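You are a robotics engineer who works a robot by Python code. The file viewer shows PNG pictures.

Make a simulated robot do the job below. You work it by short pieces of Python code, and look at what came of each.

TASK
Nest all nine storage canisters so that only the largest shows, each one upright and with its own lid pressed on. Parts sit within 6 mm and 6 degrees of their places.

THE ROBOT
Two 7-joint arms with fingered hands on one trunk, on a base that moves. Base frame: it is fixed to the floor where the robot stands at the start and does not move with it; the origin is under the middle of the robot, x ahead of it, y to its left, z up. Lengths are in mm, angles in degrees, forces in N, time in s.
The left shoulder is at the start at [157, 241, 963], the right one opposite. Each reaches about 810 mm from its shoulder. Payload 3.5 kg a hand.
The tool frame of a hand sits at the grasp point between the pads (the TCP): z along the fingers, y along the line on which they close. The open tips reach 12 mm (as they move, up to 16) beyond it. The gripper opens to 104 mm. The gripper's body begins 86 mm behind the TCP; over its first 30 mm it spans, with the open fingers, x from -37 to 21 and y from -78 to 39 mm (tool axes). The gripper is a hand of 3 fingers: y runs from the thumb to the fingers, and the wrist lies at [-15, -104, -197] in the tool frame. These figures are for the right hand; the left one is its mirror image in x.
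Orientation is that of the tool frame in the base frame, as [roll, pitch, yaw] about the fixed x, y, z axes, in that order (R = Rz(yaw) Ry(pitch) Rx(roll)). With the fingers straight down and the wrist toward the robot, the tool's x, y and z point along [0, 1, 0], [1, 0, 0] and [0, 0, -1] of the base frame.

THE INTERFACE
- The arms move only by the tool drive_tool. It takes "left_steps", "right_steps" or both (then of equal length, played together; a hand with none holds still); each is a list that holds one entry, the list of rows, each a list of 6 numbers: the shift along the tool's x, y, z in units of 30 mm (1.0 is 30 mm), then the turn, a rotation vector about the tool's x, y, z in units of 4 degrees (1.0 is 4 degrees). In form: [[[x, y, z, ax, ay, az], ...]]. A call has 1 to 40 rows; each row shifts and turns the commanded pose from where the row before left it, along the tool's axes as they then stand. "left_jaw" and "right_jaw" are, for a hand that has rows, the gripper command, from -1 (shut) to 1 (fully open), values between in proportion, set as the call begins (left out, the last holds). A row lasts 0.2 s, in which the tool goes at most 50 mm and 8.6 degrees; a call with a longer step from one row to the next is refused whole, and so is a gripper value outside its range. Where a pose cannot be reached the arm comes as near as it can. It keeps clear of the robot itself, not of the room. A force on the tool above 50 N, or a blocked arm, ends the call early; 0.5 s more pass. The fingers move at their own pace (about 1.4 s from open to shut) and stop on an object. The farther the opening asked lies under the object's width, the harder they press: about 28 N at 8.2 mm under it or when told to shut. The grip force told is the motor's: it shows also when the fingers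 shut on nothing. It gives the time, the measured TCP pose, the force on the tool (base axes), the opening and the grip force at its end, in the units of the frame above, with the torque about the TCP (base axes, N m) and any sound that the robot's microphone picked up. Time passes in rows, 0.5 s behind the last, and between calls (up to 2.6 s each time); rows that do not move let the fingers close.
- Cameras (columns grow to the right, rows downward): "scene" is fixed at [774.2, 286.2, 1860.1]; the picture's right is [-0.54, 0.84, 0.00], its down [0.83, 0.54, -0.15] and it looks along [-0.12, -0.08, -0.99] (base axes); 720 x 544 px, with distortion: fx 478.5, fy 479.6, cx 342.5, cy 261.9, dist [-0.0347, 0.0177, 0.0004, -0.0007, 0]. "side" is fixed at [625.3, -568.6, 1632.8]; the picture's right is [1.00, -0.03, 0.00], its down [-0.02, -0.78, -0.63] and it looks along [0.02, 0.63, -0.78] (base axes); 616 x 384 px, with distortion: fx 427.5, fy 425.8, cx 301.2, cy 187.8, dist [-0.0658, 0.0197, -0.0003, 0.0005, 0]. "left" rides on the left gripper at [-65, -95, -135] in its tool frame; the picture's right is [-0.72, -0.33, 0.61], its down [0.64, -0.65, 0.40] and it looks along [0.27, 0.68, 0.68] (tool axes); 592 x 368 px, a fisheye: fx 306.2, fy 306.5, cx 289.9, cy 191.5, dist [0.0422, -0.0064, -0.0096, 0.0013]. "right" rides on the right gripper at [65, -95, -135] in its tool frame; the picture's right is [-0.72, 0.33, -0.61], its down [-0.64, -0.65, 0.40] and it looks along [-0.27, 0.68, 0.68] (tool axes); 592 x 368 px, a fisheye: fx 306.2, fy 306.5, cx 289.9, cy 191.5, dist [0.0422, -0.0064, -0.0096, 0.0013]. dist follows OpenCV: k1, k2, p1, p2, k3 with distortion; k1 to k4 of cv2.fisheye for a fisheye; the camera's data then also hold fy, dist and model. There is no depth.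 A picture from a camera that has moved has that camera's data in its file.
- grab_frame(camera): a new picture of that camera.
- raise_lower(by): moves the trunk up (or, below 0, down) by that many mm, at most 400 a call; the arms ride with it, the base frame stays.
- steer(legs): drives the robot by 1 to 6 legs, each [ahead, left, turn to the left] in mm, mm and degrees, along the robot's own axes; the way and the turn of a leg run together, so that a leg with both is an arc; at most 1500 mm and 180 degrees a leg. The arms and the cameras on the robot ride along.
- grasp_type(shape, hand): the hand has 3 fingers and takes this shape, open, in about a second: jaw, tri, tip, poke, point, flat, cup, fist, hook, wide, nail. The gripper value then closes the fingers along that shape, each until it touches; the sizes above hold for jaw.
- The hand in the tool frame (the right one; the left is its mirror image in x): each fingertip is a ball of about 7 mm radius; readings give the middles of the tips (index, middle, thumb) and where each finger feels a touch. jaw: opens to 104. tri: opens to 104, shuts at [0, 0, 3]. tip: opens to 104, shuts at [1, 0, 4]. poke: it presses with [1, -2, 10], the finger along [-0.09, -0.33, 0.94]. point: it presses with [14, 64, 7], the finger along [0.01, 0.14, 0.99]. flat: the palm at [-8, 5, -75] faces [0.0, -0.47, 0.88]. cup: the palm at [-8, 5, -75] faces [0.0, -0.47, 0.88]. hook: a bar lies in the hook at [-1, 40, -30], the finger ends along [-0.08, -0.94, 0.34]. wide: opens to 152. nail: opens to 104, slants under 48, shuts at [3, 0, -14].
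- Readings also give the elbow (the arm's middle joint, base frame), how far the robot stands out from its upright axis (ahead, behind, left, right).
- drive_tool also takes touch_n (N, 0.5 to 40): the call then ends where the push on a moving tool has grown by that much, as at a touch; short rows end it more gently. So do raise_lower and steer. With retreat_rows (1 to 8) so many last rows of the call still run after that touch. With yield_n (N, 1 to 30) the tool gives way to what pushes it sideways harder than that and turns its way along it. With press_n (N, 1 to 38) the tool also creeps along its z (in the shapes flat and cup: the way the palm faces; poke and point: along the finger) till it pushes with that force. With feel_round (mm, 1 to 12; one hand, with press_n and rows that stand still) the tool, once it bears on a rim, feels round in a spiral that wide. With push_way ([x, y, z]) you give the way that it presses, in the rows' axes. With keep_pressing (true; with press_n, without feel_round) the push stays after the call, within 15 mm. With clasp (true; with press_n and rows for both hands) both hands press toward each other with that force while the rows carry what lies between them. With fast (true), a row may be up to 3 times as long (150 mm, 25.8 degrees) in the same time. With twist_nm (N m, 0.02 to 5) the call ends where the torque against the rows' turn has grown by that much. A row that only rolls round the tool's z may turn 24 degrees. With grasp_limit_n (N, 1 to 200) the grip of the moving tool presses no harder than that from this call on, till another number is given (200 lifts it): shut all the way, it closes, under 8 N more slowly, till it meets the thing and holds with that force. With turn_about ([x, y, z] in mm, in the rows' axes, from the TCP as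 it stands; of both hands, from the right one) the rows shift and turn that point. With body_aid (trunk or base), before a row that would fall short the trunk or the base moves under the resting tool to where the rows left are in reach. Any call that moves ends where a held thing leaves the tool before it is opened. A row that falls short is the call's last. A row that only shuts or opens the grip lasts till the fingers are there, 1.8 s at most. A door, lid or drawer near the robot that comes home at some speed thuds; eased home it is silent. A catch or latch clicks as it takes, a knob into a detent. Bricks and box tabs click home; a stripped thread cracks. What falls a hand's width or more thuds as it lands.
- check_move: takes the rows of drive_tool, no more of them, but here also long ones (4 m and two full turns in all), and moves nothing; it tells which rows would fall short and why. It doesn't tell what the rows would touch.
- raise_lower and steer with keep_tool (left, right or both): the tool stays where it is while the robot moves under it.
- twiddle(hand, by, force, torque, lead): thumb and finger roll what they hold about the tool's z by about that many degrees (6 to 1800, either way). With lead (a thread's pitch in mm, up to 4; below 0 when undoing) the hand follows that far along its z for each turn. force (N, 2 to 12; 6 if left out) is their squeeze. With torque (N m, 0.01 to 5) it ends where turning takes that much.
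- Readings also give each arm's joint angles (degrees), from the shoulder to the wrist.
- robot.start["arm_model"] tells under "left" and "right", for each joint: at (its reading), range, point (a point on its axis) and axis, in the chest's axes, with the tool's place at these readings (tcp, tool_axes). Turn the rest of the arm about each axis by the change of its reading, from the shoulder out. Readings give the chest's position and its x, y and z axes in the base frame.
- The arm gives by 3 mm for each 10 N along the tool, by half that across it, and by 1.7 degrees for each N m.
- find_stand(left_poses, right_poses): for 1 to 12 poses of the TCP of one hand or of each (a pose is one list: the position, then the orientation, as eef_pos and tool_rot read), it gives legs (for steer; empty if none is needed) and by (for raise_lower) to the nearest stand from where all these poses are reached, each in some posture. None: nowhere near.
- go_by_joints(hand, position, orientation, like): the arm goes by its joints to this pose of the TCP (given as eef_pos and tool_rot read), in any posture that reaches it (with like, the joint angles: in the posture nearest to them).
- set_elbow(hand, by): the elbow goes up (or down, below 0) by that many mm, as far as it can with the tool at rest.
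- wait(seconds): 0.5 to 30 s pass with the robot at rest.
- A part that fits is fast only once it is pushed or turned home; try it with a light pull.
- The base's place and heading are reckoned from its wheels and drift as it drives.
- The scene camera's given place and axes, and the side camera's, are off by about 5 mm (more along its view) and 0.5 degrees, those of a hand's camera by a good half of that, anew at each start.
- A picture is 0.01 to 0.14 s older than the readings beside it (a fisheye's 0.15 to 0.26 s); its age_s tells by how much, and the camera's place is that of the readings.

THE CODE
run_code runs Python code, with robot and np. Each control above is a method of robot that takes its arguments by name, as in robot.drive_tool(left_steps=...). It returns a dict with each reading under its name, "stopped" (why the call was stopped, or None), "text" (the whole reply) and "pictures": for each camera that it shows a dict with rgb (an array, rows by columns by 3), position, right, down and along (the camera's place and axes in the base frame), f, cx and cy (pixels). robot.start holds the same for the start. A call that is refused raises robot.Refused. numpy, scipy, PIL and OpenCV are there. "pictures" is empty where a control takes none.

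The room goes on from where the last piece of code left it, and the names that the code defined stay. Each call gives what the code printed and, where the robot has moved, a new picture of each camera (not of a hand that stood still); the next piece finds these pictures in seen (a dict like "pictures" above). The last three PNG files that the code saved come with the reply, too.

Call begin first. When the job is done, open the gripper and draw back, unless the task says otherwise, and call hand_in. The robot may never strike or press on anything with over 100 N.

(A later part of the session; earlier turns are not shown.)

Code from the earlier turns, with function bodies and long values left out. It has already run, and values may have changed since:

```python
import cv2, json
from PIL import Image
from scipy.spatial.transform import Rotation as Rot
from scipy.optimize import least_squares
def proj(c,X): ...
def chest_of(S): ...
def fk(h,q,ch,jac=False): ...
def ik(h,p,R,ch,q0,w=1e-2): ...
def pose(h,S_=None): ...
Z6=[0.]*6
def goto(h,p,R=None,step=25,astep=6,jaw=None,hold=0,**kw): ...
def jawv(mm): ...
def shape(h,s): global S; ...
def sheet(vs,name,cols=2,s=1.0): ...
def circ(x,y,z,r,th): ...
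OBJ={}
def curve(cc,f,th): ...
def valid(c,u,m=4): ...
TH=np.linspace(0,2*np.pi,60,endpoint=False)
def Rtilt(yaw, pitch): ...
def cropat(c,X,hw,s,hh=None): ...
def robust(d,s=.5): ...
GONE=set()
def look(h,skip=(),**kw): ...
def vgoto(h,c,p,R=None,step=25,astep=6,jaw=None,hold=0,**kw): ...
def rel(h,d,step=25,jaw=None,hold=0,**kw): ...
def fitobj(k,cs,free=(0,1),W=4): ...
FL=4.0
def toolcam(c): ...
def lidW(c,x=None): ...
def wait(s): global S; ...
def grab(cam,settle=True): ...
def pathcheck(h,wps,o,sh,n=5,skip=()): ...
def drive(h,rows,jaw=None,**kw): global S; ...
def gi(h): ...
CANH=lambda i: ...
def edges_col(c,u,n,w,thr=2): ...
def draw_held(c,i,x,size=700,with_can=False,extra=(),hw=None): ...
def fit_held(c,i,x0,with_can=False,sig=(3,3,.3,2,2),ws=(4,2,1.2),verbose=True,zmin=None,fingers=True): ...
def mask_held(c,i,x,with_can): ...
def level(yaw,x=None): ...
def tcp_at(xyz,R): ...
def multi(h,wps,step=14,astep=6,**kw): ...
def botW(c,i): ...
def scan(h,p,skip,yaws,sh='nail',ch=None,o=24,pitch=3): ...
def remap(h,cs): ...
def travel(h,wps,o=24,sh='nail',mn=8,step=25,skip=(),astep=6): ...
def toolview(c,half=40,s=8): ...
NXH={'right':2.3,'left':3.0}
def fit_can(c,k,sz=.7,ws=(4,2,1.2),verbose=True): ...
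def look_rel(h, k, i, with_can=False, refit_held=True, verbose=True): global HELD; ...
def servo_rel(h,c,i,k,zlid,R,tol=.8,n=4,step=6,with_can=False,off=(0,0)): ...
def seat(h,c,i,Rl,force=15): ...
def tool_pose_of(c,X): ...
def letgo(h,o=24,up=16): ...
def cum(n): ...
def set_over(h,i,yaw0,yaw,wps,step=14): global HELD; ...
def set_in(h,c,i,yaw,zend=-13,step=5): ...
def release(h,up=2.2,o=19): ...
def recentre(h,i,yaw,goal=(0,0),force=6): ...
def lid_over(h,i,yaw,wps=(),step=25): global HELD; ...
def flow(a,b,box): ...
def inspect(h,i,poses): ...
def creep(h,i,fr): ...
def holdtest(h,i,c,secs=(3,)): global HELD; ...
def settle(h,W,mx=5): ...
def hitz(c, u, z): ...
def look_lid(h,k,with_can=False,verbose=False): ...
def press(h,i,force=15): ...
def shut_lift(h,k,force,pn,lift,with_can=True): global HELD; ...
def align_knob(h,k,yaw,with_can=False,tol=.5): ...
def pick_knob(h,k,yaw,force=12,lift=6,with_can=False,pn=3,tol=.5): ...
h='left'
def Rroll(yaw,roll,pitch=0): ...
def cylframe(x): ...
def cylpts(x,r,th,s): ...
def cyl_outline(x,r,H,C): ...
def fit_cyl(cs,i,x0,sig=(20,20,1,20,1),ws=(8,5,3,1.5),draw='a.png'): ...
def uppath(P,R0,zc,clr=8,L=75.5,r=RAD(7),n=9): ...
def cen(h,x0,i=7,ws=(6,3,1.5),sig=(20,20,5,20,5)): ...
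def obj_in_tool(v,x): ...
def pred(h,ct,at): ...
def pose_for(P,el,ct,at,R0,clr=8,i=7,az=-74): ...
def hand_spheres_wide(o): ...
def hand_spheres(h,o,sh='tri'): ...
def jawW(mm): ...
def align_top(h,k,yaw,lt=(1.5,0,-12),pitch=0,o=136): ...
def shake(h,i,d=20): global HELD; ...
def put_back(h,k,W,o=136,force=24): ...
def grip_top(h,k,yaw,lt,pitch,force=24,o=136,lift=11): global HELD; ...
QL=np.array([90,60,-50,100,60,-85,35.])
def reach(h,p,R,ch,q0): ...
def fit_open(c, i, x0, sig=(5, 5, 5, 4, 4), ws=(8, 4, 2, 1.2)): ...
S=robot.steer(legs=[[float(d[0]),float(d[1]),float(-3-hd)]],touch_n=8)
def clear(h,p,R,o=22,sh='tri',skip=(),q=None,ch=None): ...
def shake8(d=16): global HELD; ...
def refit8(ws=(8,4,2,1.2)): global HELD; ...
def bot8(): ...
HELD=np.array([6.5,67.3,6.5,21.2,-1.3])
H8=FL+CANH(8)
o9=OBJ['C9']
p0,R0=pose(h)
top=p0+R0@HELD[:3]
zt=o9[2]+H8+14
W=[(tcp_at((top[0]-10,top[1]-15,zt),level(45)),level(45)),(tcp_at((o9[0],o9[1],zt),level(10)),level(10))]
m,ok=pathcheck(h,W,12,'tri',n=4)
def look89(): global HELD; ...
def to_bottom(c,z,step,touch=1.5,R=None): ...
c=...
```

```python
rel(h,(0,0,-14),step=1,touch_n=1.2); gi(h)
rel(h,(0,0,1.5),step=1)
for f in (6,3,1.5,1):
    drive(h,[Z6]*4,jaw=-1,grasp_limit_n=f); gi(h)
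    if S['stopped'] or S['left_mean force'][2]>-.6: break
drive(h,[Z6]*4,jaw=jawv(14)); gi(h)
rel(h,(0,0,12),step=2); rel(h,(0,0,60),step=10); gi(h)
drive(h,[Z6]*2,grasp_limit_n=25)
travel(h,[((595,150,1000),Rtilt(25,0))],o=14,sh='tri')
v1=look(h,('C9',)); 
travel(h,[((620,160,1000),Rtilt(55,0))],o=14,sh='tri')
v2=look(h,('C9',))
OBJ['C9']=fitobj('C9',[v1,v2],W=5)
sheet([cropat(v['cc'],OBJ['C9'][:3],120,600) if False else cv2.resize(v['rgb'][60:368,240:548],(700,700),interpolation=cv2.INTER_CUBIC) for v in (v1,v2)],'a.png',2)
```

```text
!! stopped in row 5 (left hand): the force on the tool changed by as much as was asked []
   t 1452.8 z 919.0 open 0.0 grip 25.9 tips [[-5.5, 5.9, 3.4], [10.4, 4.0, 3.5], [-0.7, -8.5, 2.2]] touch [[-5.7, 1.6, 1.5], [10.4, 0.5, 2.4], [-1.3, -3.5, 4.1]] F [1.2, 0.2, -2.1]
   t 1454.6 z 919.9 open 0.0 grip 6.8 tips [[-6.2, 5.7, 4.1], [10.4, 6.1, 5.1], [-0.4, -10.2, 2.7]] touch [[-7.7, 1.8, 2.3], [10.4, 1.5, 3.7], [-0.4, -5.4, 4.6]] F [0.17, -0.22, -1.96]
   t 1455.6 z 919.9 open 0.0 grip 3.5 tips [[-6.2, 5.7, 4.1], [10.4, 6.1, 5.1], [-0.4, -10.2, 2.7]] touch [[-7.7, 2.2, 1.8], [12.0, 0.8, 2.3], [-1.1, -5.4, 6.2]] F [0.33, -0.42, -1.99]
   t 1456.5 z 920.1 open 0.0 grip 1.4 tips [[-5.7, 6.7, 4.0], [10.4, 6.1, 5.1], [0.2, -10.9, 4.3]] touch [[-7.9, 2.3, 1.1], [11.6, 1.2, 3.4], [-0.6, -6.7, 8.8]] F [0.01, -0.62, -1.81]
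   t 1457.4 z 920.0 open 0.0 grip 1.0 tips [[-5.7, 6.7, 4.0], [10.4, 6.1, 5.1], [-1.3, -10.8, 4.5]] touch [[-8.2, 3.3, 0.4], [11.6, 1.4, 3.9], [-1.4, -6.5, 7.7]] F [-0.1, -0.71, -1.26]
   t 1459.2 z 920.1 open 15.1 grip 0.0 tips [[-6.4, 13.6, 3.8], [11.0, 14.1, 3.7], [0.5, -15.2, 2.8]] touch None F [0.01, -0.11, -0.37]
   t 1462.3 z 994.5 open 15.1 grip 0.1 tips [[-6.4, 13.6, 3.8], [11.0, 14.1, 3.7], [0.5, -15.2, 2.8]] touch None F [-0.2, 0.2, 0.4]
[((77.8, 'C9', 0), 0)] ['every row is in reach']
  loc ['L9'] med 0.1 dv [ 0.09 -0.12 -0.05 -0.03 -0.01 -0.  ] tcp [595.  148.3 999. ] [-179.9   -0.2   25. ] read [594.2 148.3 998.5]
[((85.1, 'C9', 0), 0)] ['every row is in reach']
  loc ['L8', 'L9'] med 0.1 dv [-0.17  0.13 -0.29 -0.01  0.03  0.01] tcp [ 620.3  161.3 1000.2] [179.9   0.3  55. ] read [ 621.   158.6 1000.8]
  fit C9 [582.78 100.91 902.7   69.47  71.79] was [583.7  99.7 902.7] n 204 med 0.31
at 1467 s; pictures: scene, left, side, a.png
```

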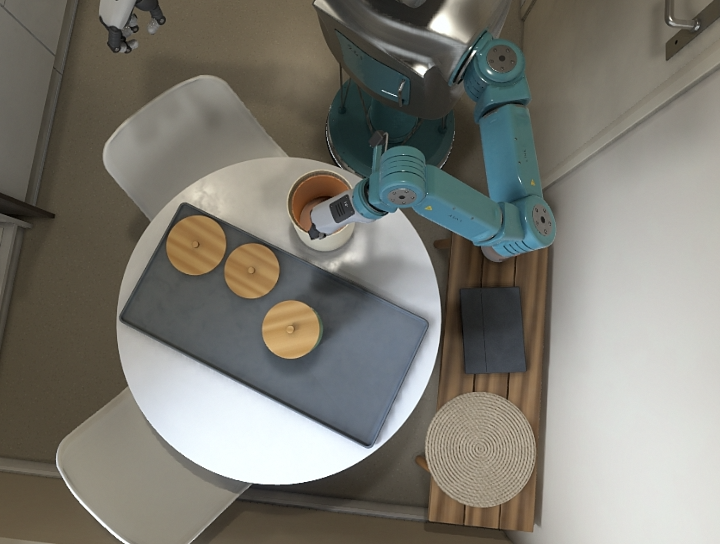

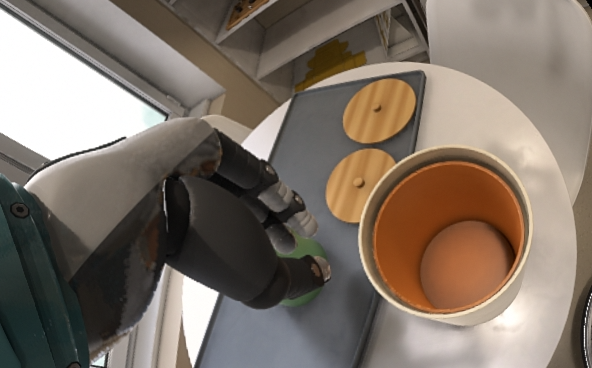

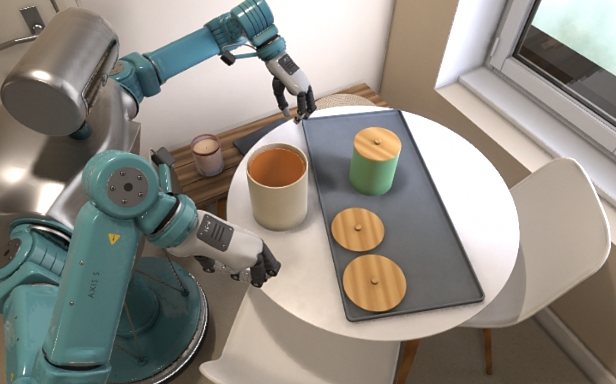

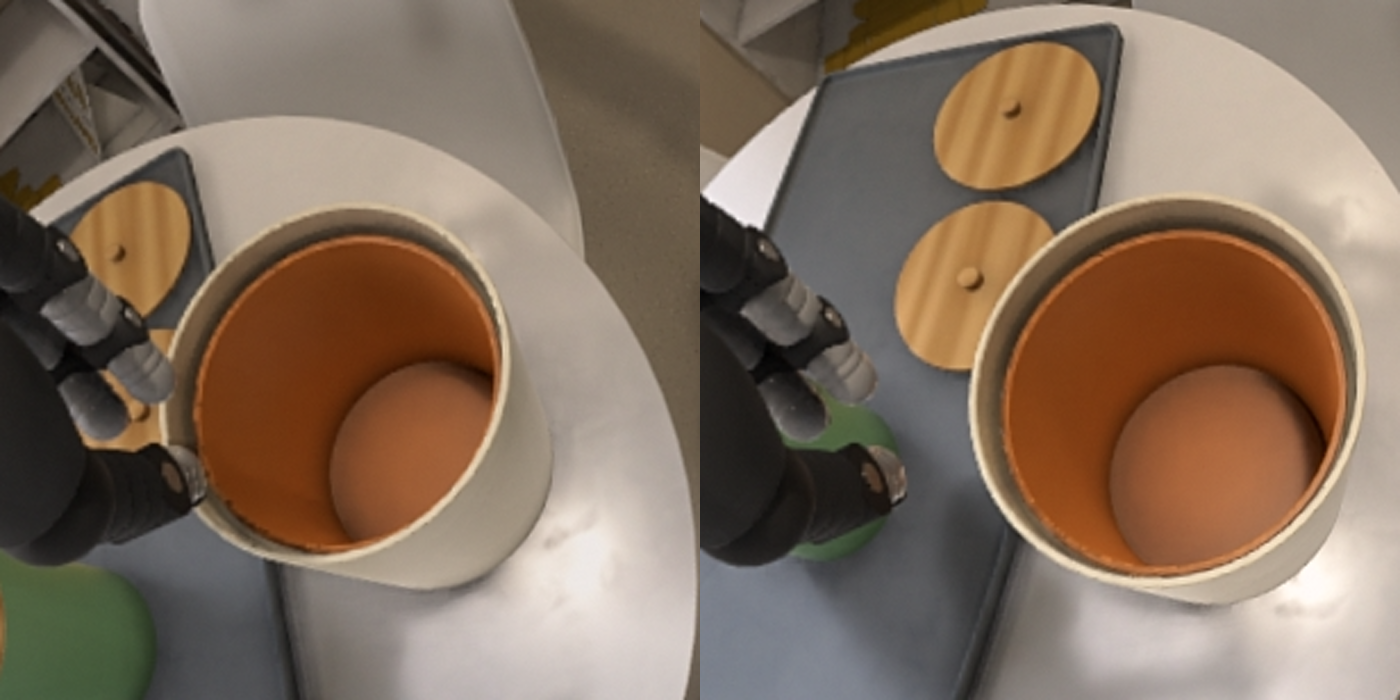

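```python
def fit_ring(cs,x0,r,inside=None,free=(0,1,2),ws=(5,3,1.5),sig=(5,5,2)):
    x=np.array(x0,float); x0=x.copy(); free=list(free)
    for w in ws:
        ob=[]
        for v in cs:
            cc=v['cc']; f=lambda th:circ(*x,r,th); u,n=curve(cc,f,TH); ok=valid(v,u)
            if inside is not None:
                X=f(TH); d=cc['position']-X; t=(inside[2]-X[:,2])/d[:,2]; ok&=np.linalg.norm((X+t[:,None]*d)[:,:2]-inside[:2],axis=1)<inside[3]-2.5
            e,g=edges_col(v,u[ok],n[ok],w); ob.append((cc,TH[ok][g],e[g],n[ok][g]))
        def F(y):
            z=x.copy(); z[free]=y
            return np.concatenate([robust(((proj(cc,circ(*z,r,th))-e)*n).sum(1)) for cc,th,e,n in ob]+[(z-x0)/np.array(sig)])
        s=least_squares(F,x[free]); x[free]=s.x
    print('  ring',x.round(2),'n',len(s.fun),'med',np.median(np.abs(s.fun)).round(2)); return x
def ringpic(cs,rings,name='a.png',hw=85):
    ims=[]
    for v in cs:
        u=proj(v['cc'],np.array(rings[0][:3]))[0]; k=350/(hw*310/np.linalg.norm(np.array(rings[0][:3])-v['cc']['position'])+12)
        M=np.array([[k,0,350-u[0]*k],[0,k,350-u[1]*k]]); im=cv2.warpAffine(v['rgb'],M,(700,700),flags=cv2.INTER_CUBIC)
        for rg in rings:
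            for q in proj(v['cc'],circ(*rg,TH)): cv2.circle(im,tuple(np.round((M@[q[0],q[1],1])*4).astype(int).tolist()),5,(0,255,255),-1,cv2.LINE_AA,2)
        ims.append(im)
    sheet(ims,name,len(ims))
o9=OBJ['C9']
for v in (v1,v2):
    x=fit_can(v,'C9'); v['cc']=dict(v['cc'],position=v['cc']['position']+o9[:3]-x)
X8=fit_ring([v1,v2],o9[:3]+[0,0,-15.5],65.3,inside=o9); print('offset',(X8-o9[:3]).round(2))
ringpic([v1,v2],[(*o9[:3],71.8),(*X8,65.3)])
OBJ['C8'][:3]=X8
ch=chest_of(S); L=OBJ['L7']
print('left side grip, rows: roll; columns: yaw 60..120')
for roll in (-82,-70,-60):
    print(roll,'pick',[min(reach('left',(L[0],L[1],z),Rroll(y,roll),ch,QL)[0] for z in (850,1040)) for y in range(50,125,10)])
    print(roll,'C9  ',[min(reach('left',(o9[0],o9[1],z),Rroll(y,roll),ch,QL)[0] for z in (1040,928)) for y in range(50,125,10)])
print('right knob',[min(reach('right',(o9[0],o9[1],z),Rtilt(y,3),ch,QL)[0] for z in (990,870)) for y in range(90,185,10)])
```

```text
can C9 moved [ 0.18 -0.71 -0.18] n 252 101 med 0.15
  can C9 moved [-0.2   0.3  -0.19] n 234 119 med 0.27
  ring [581.78 101.84 887.18] n 89 med 0.1
offset [ -1.     0.93 -15.52]
left side grip, rows: roll; columns: yaw 60..120
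-82 pick [-94, -64, -35, -5, 46, 49, 55, 45]
-82 C9   [41, 35, 25, 16, 8, -2, -28, -48]
-70 pick [-82, -54, -25, 26, 50, 56, 59, 51]
-70 C9   [38, 34, 25, 16, 7, 1, -25, -45]
-60 pick [-74, -46, -18, 34, 46, 52, 53, 48]
-60 C9   [35, 32, 23, 14, 7, -2, -24, -39]
right knob [1, 6, 11, 17, 22, 26, 27, 26, 25, 23]
at 1467 s; pictures: a.png
```

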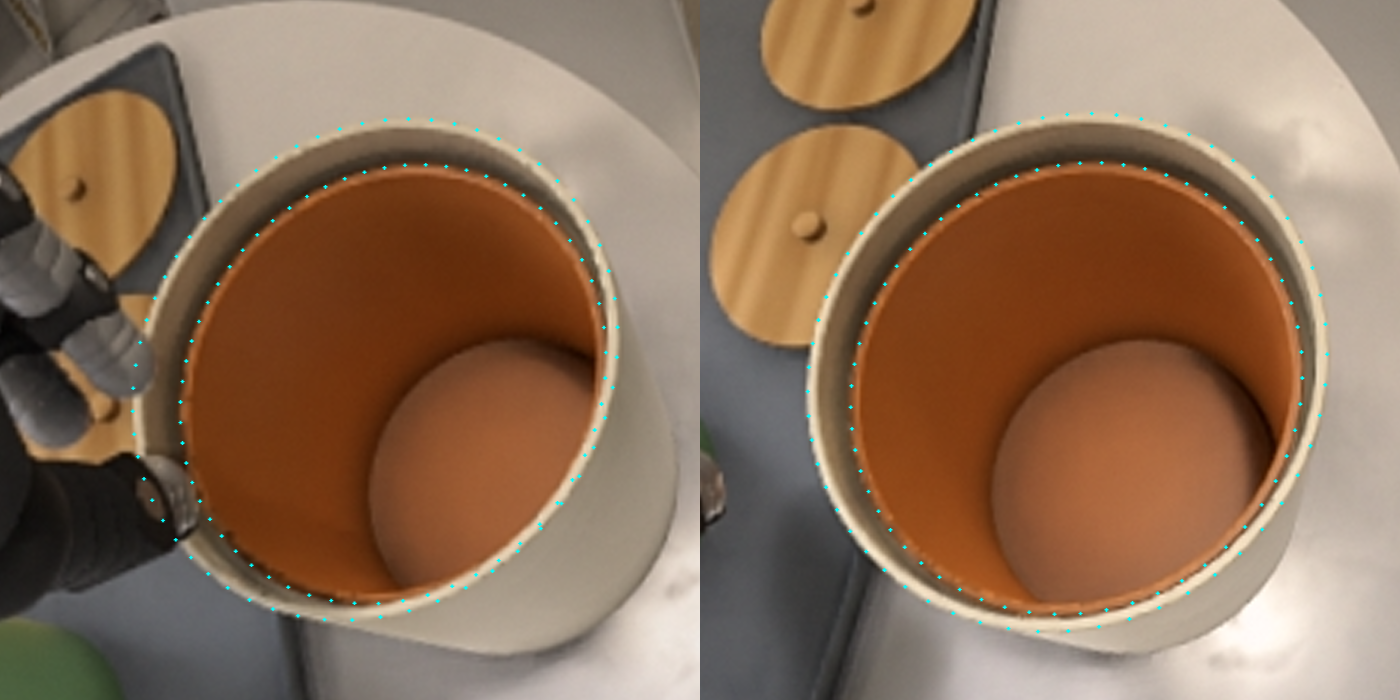

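```python
GONE.add('C8'); L=OBJ['L7']; o9=OBJ['C9']; Rs=Rroll(100,-80); Re=Rroll(68,-80)
ax=lambda R,zc:-R[:,2]*zc*np.array([1,1,0])
pre=np.r_[L[:2],846]+ax(Rs,30)
wps=[((760,220,1030),Rroll(85,-35)),(pre+[0,0,130],Rs),(pre,Rs),(np.r_[L[:2],846]+ax(Rs,5),Rs),(np.r_[L[:2],1030],Rs),(np.r_[o9[:2],1030],Re),(np.r_[o9[:2],926],Re)]
print(pathcheck(h,wps,150,'wide',n=4,skip=('ign7','C7','C9')))
ch=chest_of(S); q=np.array(S['left_joint angles']); p0,R0=pose(h)
for p1,R1 in wps:
    rv=Rot.from_matrix(R0.T@R1).as_rotvec()
    for t in (.25,.5,.75,1): q,e=ik(h,p0+(np.array(p1)-p0)*t,R0@Rot.from_rotvec(rv*t).as_matrix(),ch,q)
    print(np.round(p1),q.round(0),round(e,1),fk(h,q,ch)[2][3].round(0)); p0,R0=np.array(p1,float),R1
```

```text
[((281.2, 'wall', 0), 0), ((273.6, 'wall', 0), 0), ((281.9, 'wall', 0), 0), ((301.0, 'wall', 0), 0), ((295.1, 'wall', 0), 0), ((222.1, 'wall', 0), 0), ((208.3, 'wall', 0), 0)] ['every row is in reach']
(208.3, True)
[ 760  220 1030] [104.  44. -48.  77.  86. -79.  38.] 0.0 [ 455.  439. 1022.]
[826. 220. 976.] [ 73.  43. -31.  75. 100. -41.  42.] 0.0 [427. 438. 906.]
[826. 220. 846.] [ 60.  35. -24.  66. 109. -39.  17.] 0.0 [410. 409. 847.]
[830. 195. 846.] [ 61.  33. -26.  67. 106. -36.  20.] 0.0 [416. 400. 846.]
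[ 831.  191. 1030.] [ 82.  41. -34.  76.  93. -42.  53.] 0.0 [448. 428. 932.]
[ 583.  101. 1030.] [ 64.  53. -26. 117. 113. -48.  54.] 0.0 [381. 480. 903.]
[583. 101. 926.] [ 47.  51. -25. 115. 114. -45.  36.] 0.0 [343. 475. 856.]
at 1467 s; pictures: scene, side
```

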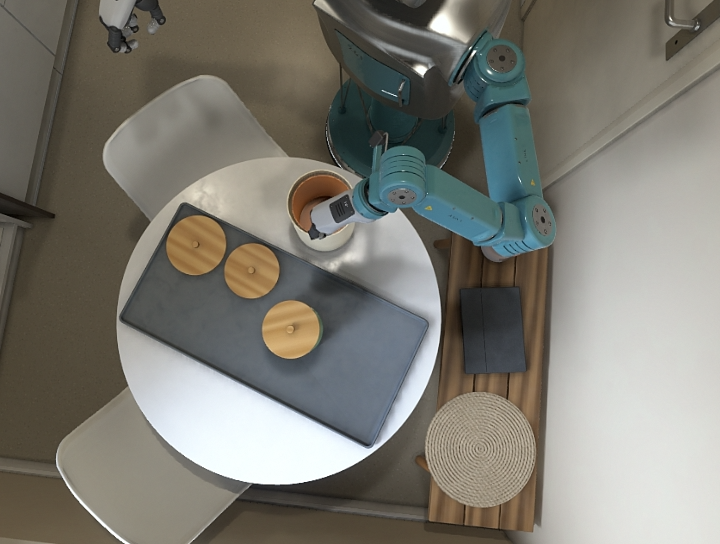

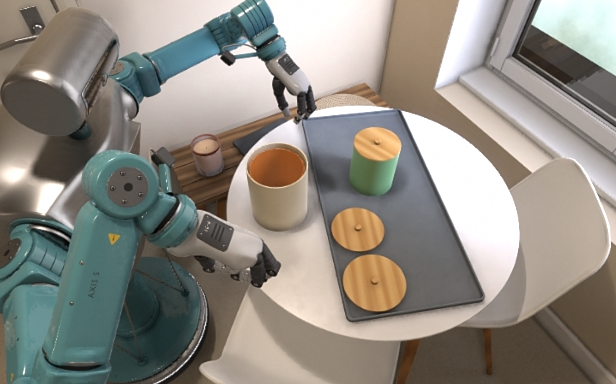

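```python
travel('left',[((760,260,1040),Rroll(85,-35))],o=14,sh='tri')
L=OBJ['L8']
print(scan('right',np.array([L[0],L[1],738]),(),range(70,170,10),sh='nail',o=24))
L9=OBJ['L9']; print(scan('right',np.array([L9[0],L9[1],738]),(),range(70,170,10),sh='nail',o=24))
print(S['right_eef_pos'],S['right_tool_rot'],S['right_joint angles'])
```

```text
[((102.5, 'C9', 0), 0)] ['every row is in reach']
70:-24C9 80:-17C9 90:-18C9 100:-20C9 110:-12C9 120:5C9 130:24C9 140:44C9 150:57C7 160:58C7
70:82C9 80:84C9 90:92C9 100:106C9 110:125C9 120:144C9 130:163C9 140:184C9 150:198C7 160:X(4)196C7
[545.9, -286.4, 1093.6] [-180.0, -0.1, 76.9] [132.8, 56.1, -60.9, 112.2, 86.9, -115.0, 61.2]
at 1469 s; pictures: scene, left, side
```

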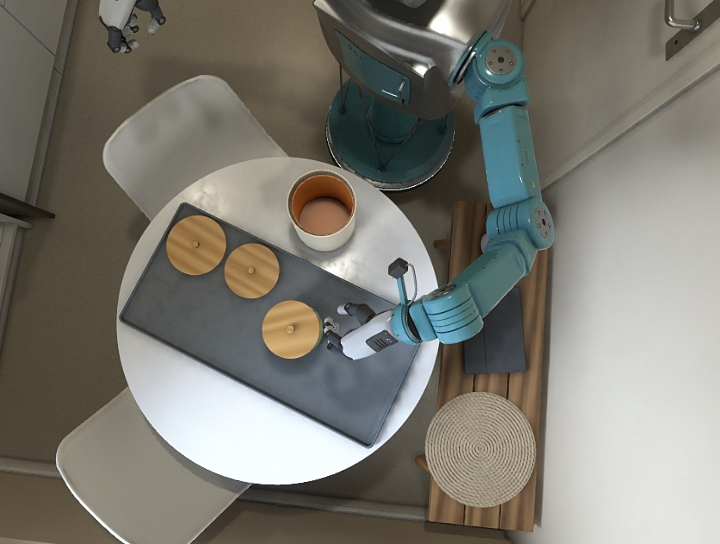

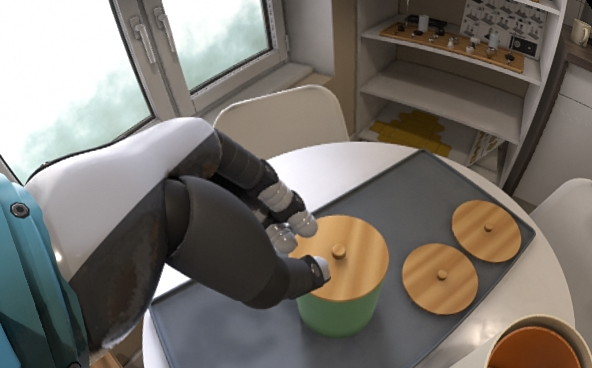

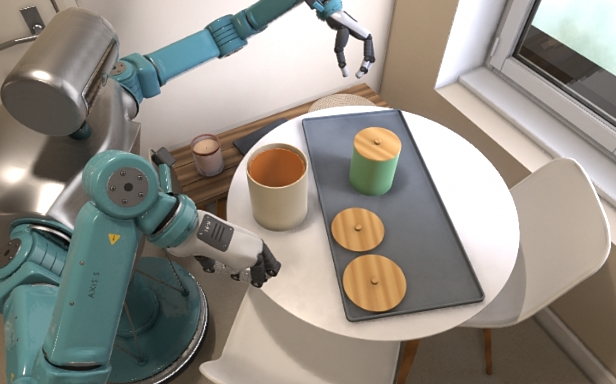

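```python
hr='right'; yaw=146; R=Rtilt(yaw,3); L=OBJ['L8']
travel(hr,[((720,-90,1000),Rtilt(125,3)),((L[0],L[1],900),R),((L[0],L[1],830),R)])
print(S['right_elbow'],S['right_joint angles'],S['chest position'])
c=look(hr); vgoto(hr,c,L[:3]+[0,0,45],R,step=8,touch_n=2); print(S['stopped'])
c=look(hr); NXH['right']=2.8
c=pick_knob(hr,'L8',yaw,force=12,tol=.6,lift=6)
fr=[c]
for k in range(2): wait(3); gi(hr); v=grab(hr,False); HELD=fit_held(v,8,HELD,False)
Image.fromarray(draw_held(v,8,HELD,700,False)).save('a.png')
```

```text
[((188.9, 'C9', 0), 0), ((84.4, 'C7', 0), 0), ((57.5, 'C7', 0), 0)] ['every row is in reach']
[494.2, -232.5, 987.7] [100.7, 4.2, -71.7, 49.0, 84.0, -59.9, -18.7] [184.6, 15.6, 1027.3]
  loc ['L7', 'L8'] med 0.22 dv [-1.57 -0.58 -1.1  -0.03  0.08 -0.15] tcp [774.2  23.  829.6] [177.1   0.4 145.8] read [775.6  24.  830.2]
None
  loc ['L7', 'L8'] med 0.27 dv [-1.7   0.16 -1.85  0.05  0.12 -0.04] tcp [776.5  24.8 790.9] [176.9  -0.1 145.9] read [778.9  24.1 791. ]
  shift [-2.43  0.18 -0.03]
  pre [-0.32  0.61 -3.  ] shift [-2.44  0.97 -0.01]
   !! stopped in row 8 (right hand): the force on the tool changed by as much as was asked []
  touch: lid in tool [ 3.14 -0.12 -6.58  2.72 -0.21] None
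   t 1487.6 z 738.7 open 9.8 grip 11.9 tips [[3.2, 10.4, -13.2], [-8.3, -4.1, -54.6], [2.7, -13.4, -15.0]] touch [[4.0, 6.9, -11.2], None, [4.3, -8.9, -11.4]] F [0.7, -0.2, 2.92]
  shut: lid in tool [ 3.49  0.21 -6.98  2.73 -0.23]
   t 1489.7 z 742.8 open 9.5 grip 5.4 tips [[3.2, 10.4, -13.2], [-7.8, -2.2, -58.3], [3.0, -13.9, -14.4]] touch [[4.3, 7.0, -12.6], None, [4.3, -8.7, -13.6]] F [-0.43, 0.33, -0.29]
  held [ 4.06 -0.2  -6.77  3.68 -1.41] bottom  n 69 of 73 med 0.3
   t 1492.7 z 742.7 open 9.5 grip 5.6 tips [[3.2, 10.4, -13.2], [-7.8, -2.2, -58.3], [3.0, -13.9, -14.4]] touch [[3.9, 7.3, -13.3], None, [3.9, -9.0, -14.7]] F [-0.01, -0.05, -0.32]
  held [ 4.07 -0.06 -6.62  3.59 -1.56] bottom  n 70 of 73 med 0.3
   t 1495.7 z 742.7 open 9.6 grip 5.3 tips [[2.6, 12.1, -12.7], [-7.5, -3.6, -57.9], [1.8, -14.3, -14.5]] touch [[2.9, 6.8, -12.7], None, [3.5, -7.9, -13.2]] F [-0.01, -0.28, -0.46]
  held [ 3.74  0.12 -6.56  3.8  -1.81] bottom  n 70 of 74 med 0.28
at 1496 s; pictures: scene, right, side, a.png
```

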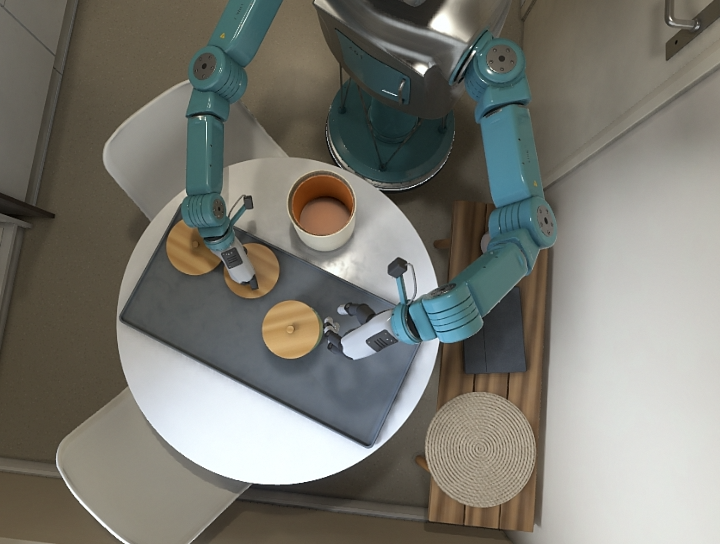

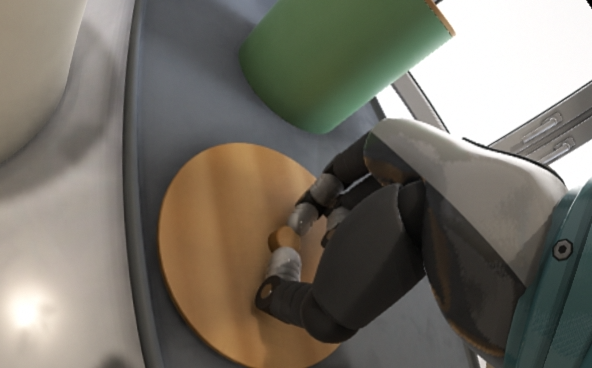

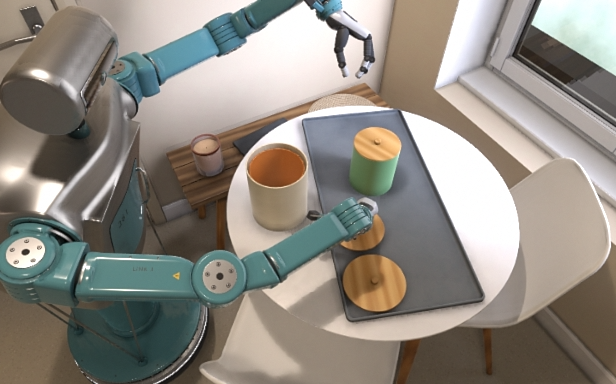

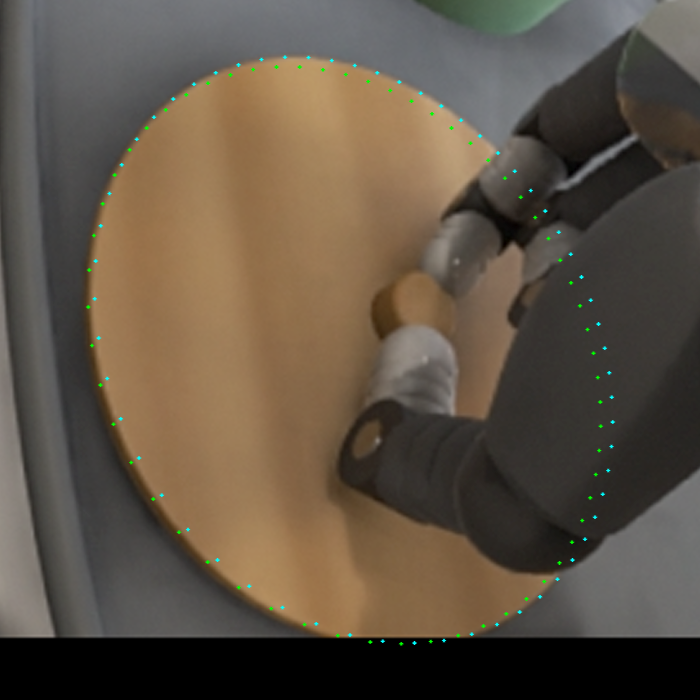

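```python
rel(hr,(0,0,-8),step=1,touch_n=1.5); gi(hr); letgo(hr); GONE.discard('L8'); NXH['right']=3.0
rel(hr,(0,0,60),step=10); c=look(hr,('L8',)); print(fitobj('L8',[c],W=5))
travel(hr,[((770,0,960),Rtilt(146,3)),((620,-70,1060),Rtilt(140,3))])
h='left'; shape(h,'wide'); drive(h,[Z6]*2,jaw=1,grasp_limit_n=25)
c=look(h,('L7',)); OBJ['L7']=fitobj('L7',[c],W=4); OBJ['C7'][:2]=OBJ['L7'][:2]; L=OBJ['L7']
pre=np.r_[L[:2],846]+ax(Rs,30)
travel(h,[(pre+[0,0,130],Rs),(pre+[0,0,60],Rs)],o=150,sh='wide',step=20,astep=5)
v=look(h); XC=np.r_[L[:2],806.2,-80,89.9]; x=fit_cyl([v],7,XC,sig=(10,10,2,.1,.1),ws=(5,3,1.5)); print(S['chest position'])
```

```text
!! stopped in row 8 (right hand): the force on the tool changed by as much as was asked []
   t 1497.7 z 738.5 open 10.3 grip 6.4 tips [[2.6, 12.1, -12.7], [-8.2, -2.5, -58.2], [1.8, -14.3, -14.5]] touch [[2.7, 6.9, -13.0], None, [4.2, -9.7, -11.9]] F [-0.2, -0.2, 0.5]
  loc ['L7'] med 0.12 dv [-1.17  0.62  0.39  0.04  0.05  0.06] tcp [781.2  22.3 813.5] [177.  -0. 146.] read [781.6  23.8 813.8]
  fit L8 [776.61  23.14 744.38  65.18] was [775.81  24.07 744.38] n 41 med 0.19
[776.60750647  23.13767172 744.38199644  65.18243481]
[((65.0, 'C7', 0), 0), ((145.2, 'C9', 0), 0)] ['every row is in reach']
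  loc ['C9', 'L8', 'L9'] med 0.17 dv [-0.47 -0.17  0.74  0.11  0.06 -0.13] tcp [ 760.8  261.8 1039.1] [-179.6   34.6   85.2] read [ 761.   261.9 1039.1]
  fit L7 [832.52 189.67 876.25  58.8 ] was [831.3  190.64 876.25] n 60 med 0.11
[((93.9, 'C7', 0), 0), ((35.1, 'C7', 0), 0)] ['every row is in reach']
  loc ['L7', 'L9'] med 0.16 dv [-1.56  1.72 -0.49  0.25  0.09 -0.09] tcp [826.  219.7 903.5] [-179.7   79.8  100.6] read [826.9 219.7 904.1]
  cyl [832.58 189.13 806.43 -80.    89.9 ] n [39] med 0.08
[184.9, 16.3, 1028.1]
at 1513 s; pictures: scene, right, left, side, a.png
```

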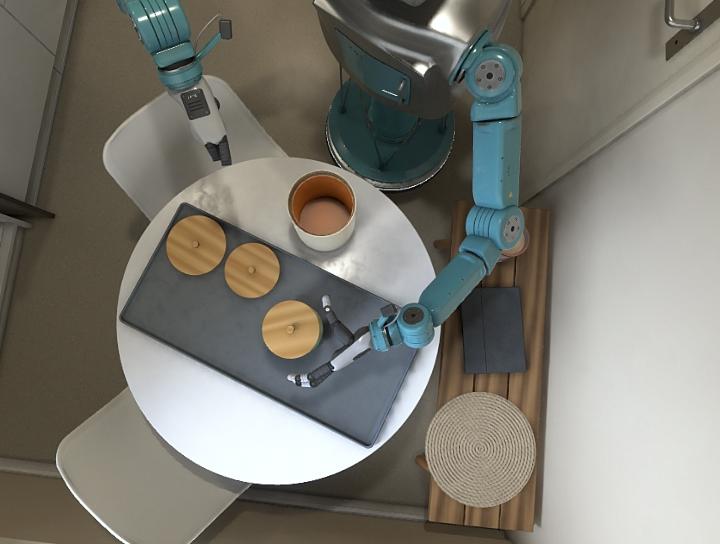

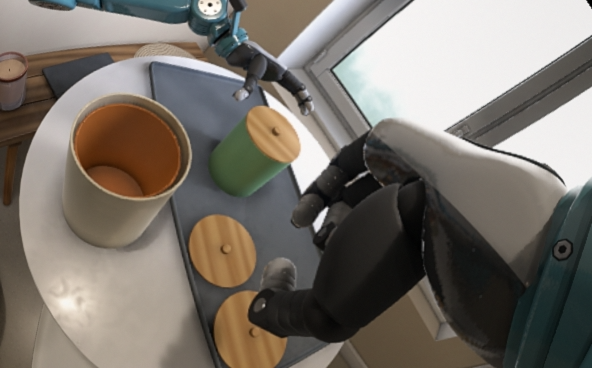

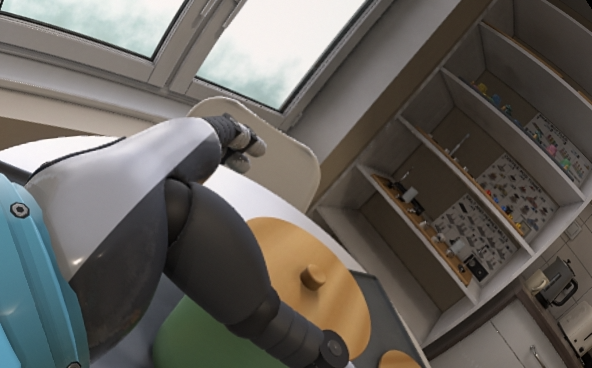

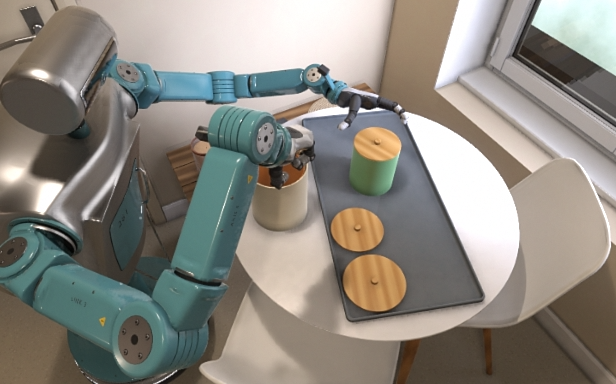

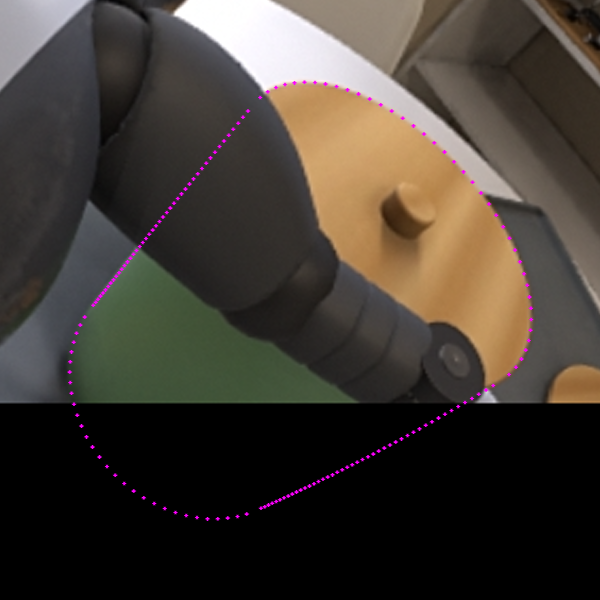

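```python
C=np.r_[x[:2],846.]
tg=lambda zc,yc=-2:C+ax(Rs,zc)-Rs[:,1]*yc
vgoto(h,v,tg(22),Rs,step=5,touch_n=2); assert not S['stopped']
v=look(h,verbose=False); x=fit_cyl([v],7,x,sig=(10,10,2,.1,.1),ws=(4,2,1.5)); C=np.r_[x[:2],x[2]+69.55-30]
vgoto(h,v,tg(-2),Rs,step=1.5,touch_n=1.5); gi(h)
drive(h,[Z6]*6,jaw=-1,grasp_limit_n=24); gi(h); drive(h,[Z6]*3); gi(h); GONE.add('L7')
def lidtool(v,x): 
    p,R=v['vis']; return R.T@(x[:3]+cylframe(x)[:,2]*69.55-p)
def fit_cyl_t(v,ct,at,i=7,ws=(6,3,1.5),sig=(6,6,6,4,4),zmin=None,draw='a.png'):
    # held cylinder in the tool frame: centre ct, axis at (bottom->lid), about -x of the tool
    tc=toolcam(v); w_=dict(v); w_['cc']=tc
    x0=np.r_[ct,np.degrees(np.arctan2(at[1],at[0])),np.degrees(np.arcsin(at[2]))]
    y=fit_cyl([w_],i,x0,sig=sig,ws=ws,draw=draw); return y[:3],cylframe(y)[:,2]
v=look(h,verbose=False); p,R=v['vis']; ct=R.T@(x[:3]-p); at=R.T@[0,0,1.]
ct,at=fit_cyl_t(v,ct+[0,-3,3],at,ws=(10,6,3,1.5))
rel(h,(0,0,9),step=1.5); wait(.5); gi(h); v=look(h,verbose=False); ct,at=fit_cyl_t(v,ct,at); print('axis in base',(pose(h)[1]@at).round(3))
```

```text
cyl [832.05 189.78 806.89 -80.    89.93] n [70] med 0.19
   !! stopped in row 13 (left hand): the force on the tool changed by as much as was asked []
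   t 1519.7 z 848.5 open 152.1 grip 0.0 tips [[-6.1, 81.4, -14.0], [11.0, 83.3, -13.2], [-0.2, -84.0, -16.8]] touch [None, None, [1.7, -48.8, -33.6]] F [-0.2, 1.6, -0.9]
   t 1522.2 z 848.2 open 105.9 grip 23.9 tips [[-7.0, 55.0, 2.8], [10.3, 54.8, 4.3], [-1.3, -69.1, -3.2]] touch [[-6.8, 51.2, -3.8], [11.6, 51.0, 4.4], [-0.5, -64.4, -7.2]] F [-0.21, 0.41, -0.1]
   t 1523.1 z 848.4 open 104.4 grip 24.0 tips [[-7.0, 55.0, 2.8], [10.3, 54.8, 4.3], [-0.1, -70.7, -2.3]] touch [[-7.7, 50.8, -3.4], [11.7, 50.7, 5.0], [-0.8, -63.4, -10.6]] F [0.12, 0.21, -0.07]
  cyl [ 38.16  -6.44  13.39 179.37  -9.99] n [49] med 0.08
   t 1525.6 z 854.8 open 105.5 grip 23.8 tips [[-5.8, 55.6, 3.5], [12.1, 54.7, 3.7], [0.3, -70.1, -3.2]] touch [[-6.2, 51.3, -4.4], [12.4, 50.7, 4.7], [0.9, -62.9, -10.6]] F [-0.35, 0.31, -6.62]
  cyl [ 40.32  -6.42  11.53 179.88  -7.26] n [50] med 0.1
axis in base [ 0.003 -0.043  0.999]
at 1526 s; pictures: scene, left, side, a.png
```

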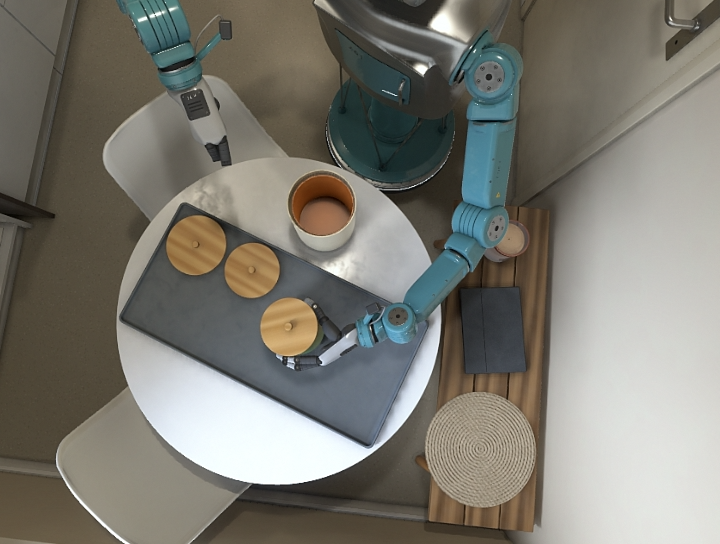

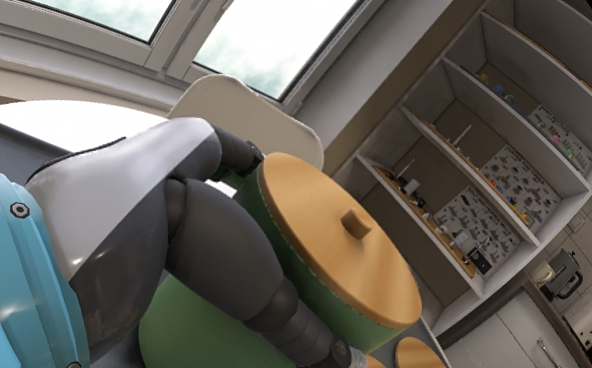

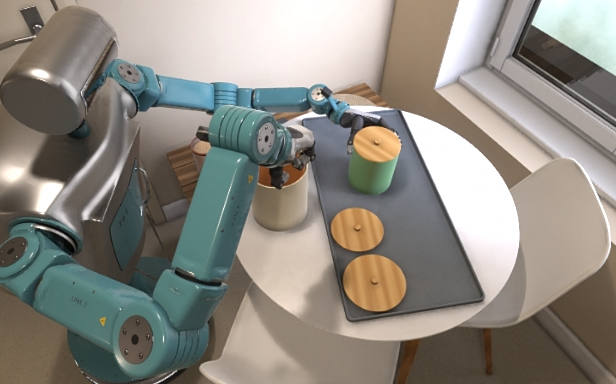

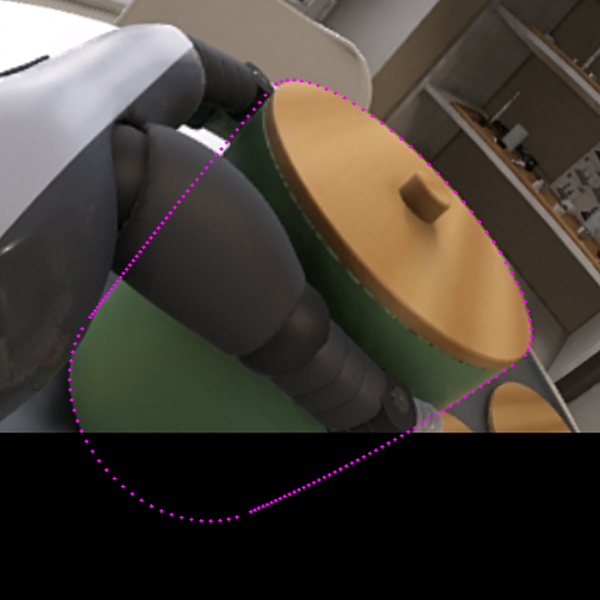

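```python
def Rlev(R,at):
    a=R@at; k=np.cross(a,[0,0,1.]); return Rot.from_rotvec(k/max(1e-9,np.linalg.norm(k))*np.arccos(np.clip(a[2],-1,1))).as_matrix()@R
p0,R0=pose(h); cen0=p0+R0@ct; R1=Rlev(R0,at); goto(h,np.r_[cen0[:2],806.2+8]-R1@ct,R1,step=2,astep=1)
wait(.5); gi(h); v=look(h,verbose=False); ct,at=fit_cyl_t(v,ct,at)
for rep in range(2):
    p0,R0=pose(h); d=16
    multi(h,[(p0+np.array(q),R0) for q in [(0,d,0),(0,d,0),(0,0,0),(0,0,0),(d,0,0),(d,0,0),(0,0,0),(0,0,0),(0,0,d*.7),(0,0,d*.7),(0,0,0),(0,0,0)]],step=d+.1); gi(h); assert not S['stopped']
    wait(4); gi(h); v=look(h,verbose=False); ct,at=fit_cyl_t(v,ct,at)
print('axis in base',(pose(h)[1]@at).round(3))
```

```text
t 1527.6 z 857.4 open 105.6 grip 23.7 tips [[-5.8, 55.6, 3.5], [12.1, 54.7, 3.7], [0.3, -70.1, -3.2]] touch [[-6.1, 50.9, -4.1], [11.7, 51.2, 5.5], [0.4, -63.1, -9.7]] F [-0.16, -0.24, -6.54]
  cyl [ 40.34  -6.4   11.48 179.87  -6.95] n [50] med 0.08
   t 1530.9 z 858.0 open 105.6 grip 23.8 tips [[-5.8, 55.6, 3.5], [12.1, 54.7, 3.7], [0.3, -70.1, -3.2]] touch [[-6.0, 50.8, -3.7], [11.8, 51.5, 4.8], [1.5, -62.8, -10.4]] F [0.6, -0.5, -6.7]
   t 1534.9 z 857.9 open 105.6 grip 24.5 tips [[-5.8, 55.6, 3.5], [12.1, 54.7, 3.7], [0.3, -70.1, -3.2]] touch [[-5.5, 51.7, -4.1], [12.1, 50.8, 5.3], [1.5, -62.7, -9.8]] F [0.12, 0.09, -6.66]
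  cyl [ 40.51  -6.36  11.37 179.89  -6.7 ] n [50] med 0.07
   t 1538.9 z 859.0 open 105.6 grip 24.2 tips [[-5.8, 55.6, 3.5], [12.1, 54.7, 3.7], [2.0, -70.2, -3.1]] touch [[-6.0, 51.2, -4.2], [12.3, 50.7, 5.3], [1.1, -63.2, -10.3]] F [-0.4, 0.3, -6.5]
   t 1542.9 z 859.1 open 105.6 grip 23.8 tips [[-5.8, 55.6, 3.5], [12.1, 54.7, 3.7], [2.0, -70.2, -3.1]] touch [[-5.9, 51.1, -4.2], [12.4, 51.2, 5.4], [0.9, -64.1, -10.6]] F [-0.12, 0.19, -6.62]
  cyl [ 40.65  -6.3   11.27 179.96  -6.55] n [51] med 0.08
axis in base [ 0.007 -0.014  1.   ]
at 1543 s; pictures: scene, left, side, a.png
```

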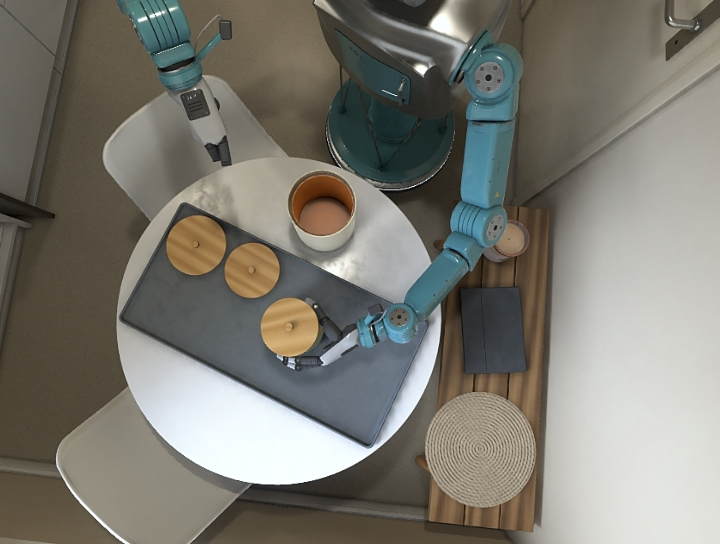

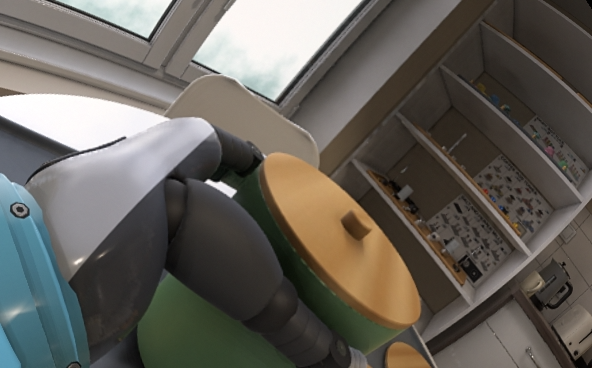

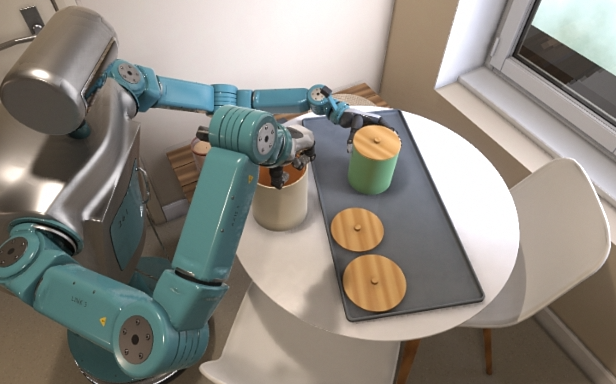

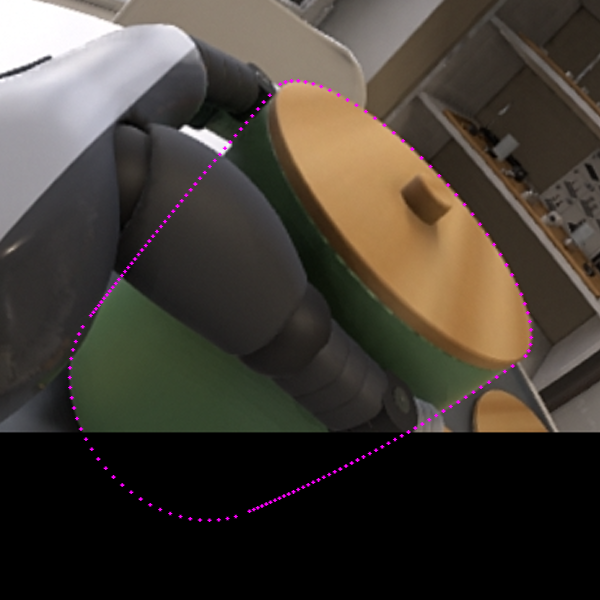

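```python
p0,R0=pose(h); cen0=p0+R0@ct; R1=Rlev(R0,at); Rz=lambda a:Rot.from_euler('z',a,degrees=True).as_matrix()
R2=Rz(-32)@R1; zc=o9[2]+15+69.55
W=[(np.r_[cen0[:2]+[-25,-5],zc]-R1@ct,R1),(np.r_[X8[:2],zc]-R2@ct,R2)]
m,ok=pathcheck(h,W,118,'wide',n=4); assert ok and m>15
def smooth(h,p1,R1,vmax=9,**kw):
    p0,R0=pose(h); p1=np.array(p1,float); rv=Rot.from_matrix(R0.T@R1).as_rotvec(); D=max(np.linalg.norm(p1-p0),np.degrees(np.linalg.norm(rv))*4)
    n=int(min(40,max(3,np.ceil(D/vmax)+4))); w=np.minimum(np.minimum(np.arange(1,n+1),np.arange(n,0,-1)),5.); w/=w.sum(); rows=[]; R=R0.copy()
    for f in w:
        rows.append([float(x) for x in np.r_[R.T@(p1-p0)*f/30,np.degrees(rv*f)/4]]); R=R@Rot.from_rotvec(rv*f).as_matrix()
    return drive(h,rows,**kw)
for p_,R_ in W:
    smooth(h,p_,R_); gi(h); assert not S['stopped']
v=look(h,verbose=False); ct,at=fit_cyl_t(v,ct,at,draw=None); p,R=pose(h); cen=p+R@ct; a=R@at; print('left says: centre',cen.round(1),'axis',a.round(3),'bottom',(cen-a*69.55-X8).round(1))
vr=look(hr,('C9',)); xr=fit_can(vr,'C9'); print(S['chest position'])
```

```text
[((119.0, 'C9', 0), 0), ((108.3, 'C9', 0), 0)] ['every row is in reach']
   t 1548.5 z 1028.0 open 105.5 grip 24.3 tips [[-5.8, 55.6, 3.5], [12.1, 54.7, 3.7], [2.0, -70.2, -3.1]] touch [[-6.6, 50.8, -4.2], [11.6, 51.4, 5.1], [1.2, -63.2, -9.7]] F [-0.6, -0.5, -6.4]
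   t 1555.0 z 1029.6 open 105.5 grip 23.4 tips [[-5.0, 54.3, 3.3], [12.1, 54.7, 3.7], [1.7, -68.6, -2.9]] touch [[-4.9, 49.6, -3.4], [12.3, 51.6, 5.4], [1.1, -62.9, -9.4]] F [-0.1, -0.8, -6.9]
  cyl [ 41.04  -6.07  11.14 179.92  -5.48] n [51] med 0.09
left says: centre [583.  101.2 987.3] axis [ 0.    -0.012  1.   ] bottom [ 1.2  0.2 30.6]
  loc ['L8', 'L9'] med 0.16 dv [-0.58 -0.24 -0.01 -0.02  0.05 -0.16] tcp [ 621.   -70.4 1061.5] [177.2   0.1 140.3] read [ 621.4  -68.7 1062.7]
  can C9 moved [0.55 0.56 0.09] n 260 61 med 0.17
[185.2, 15.8, 1027.8]
at 1556 s; pictures: scene, left, side
```

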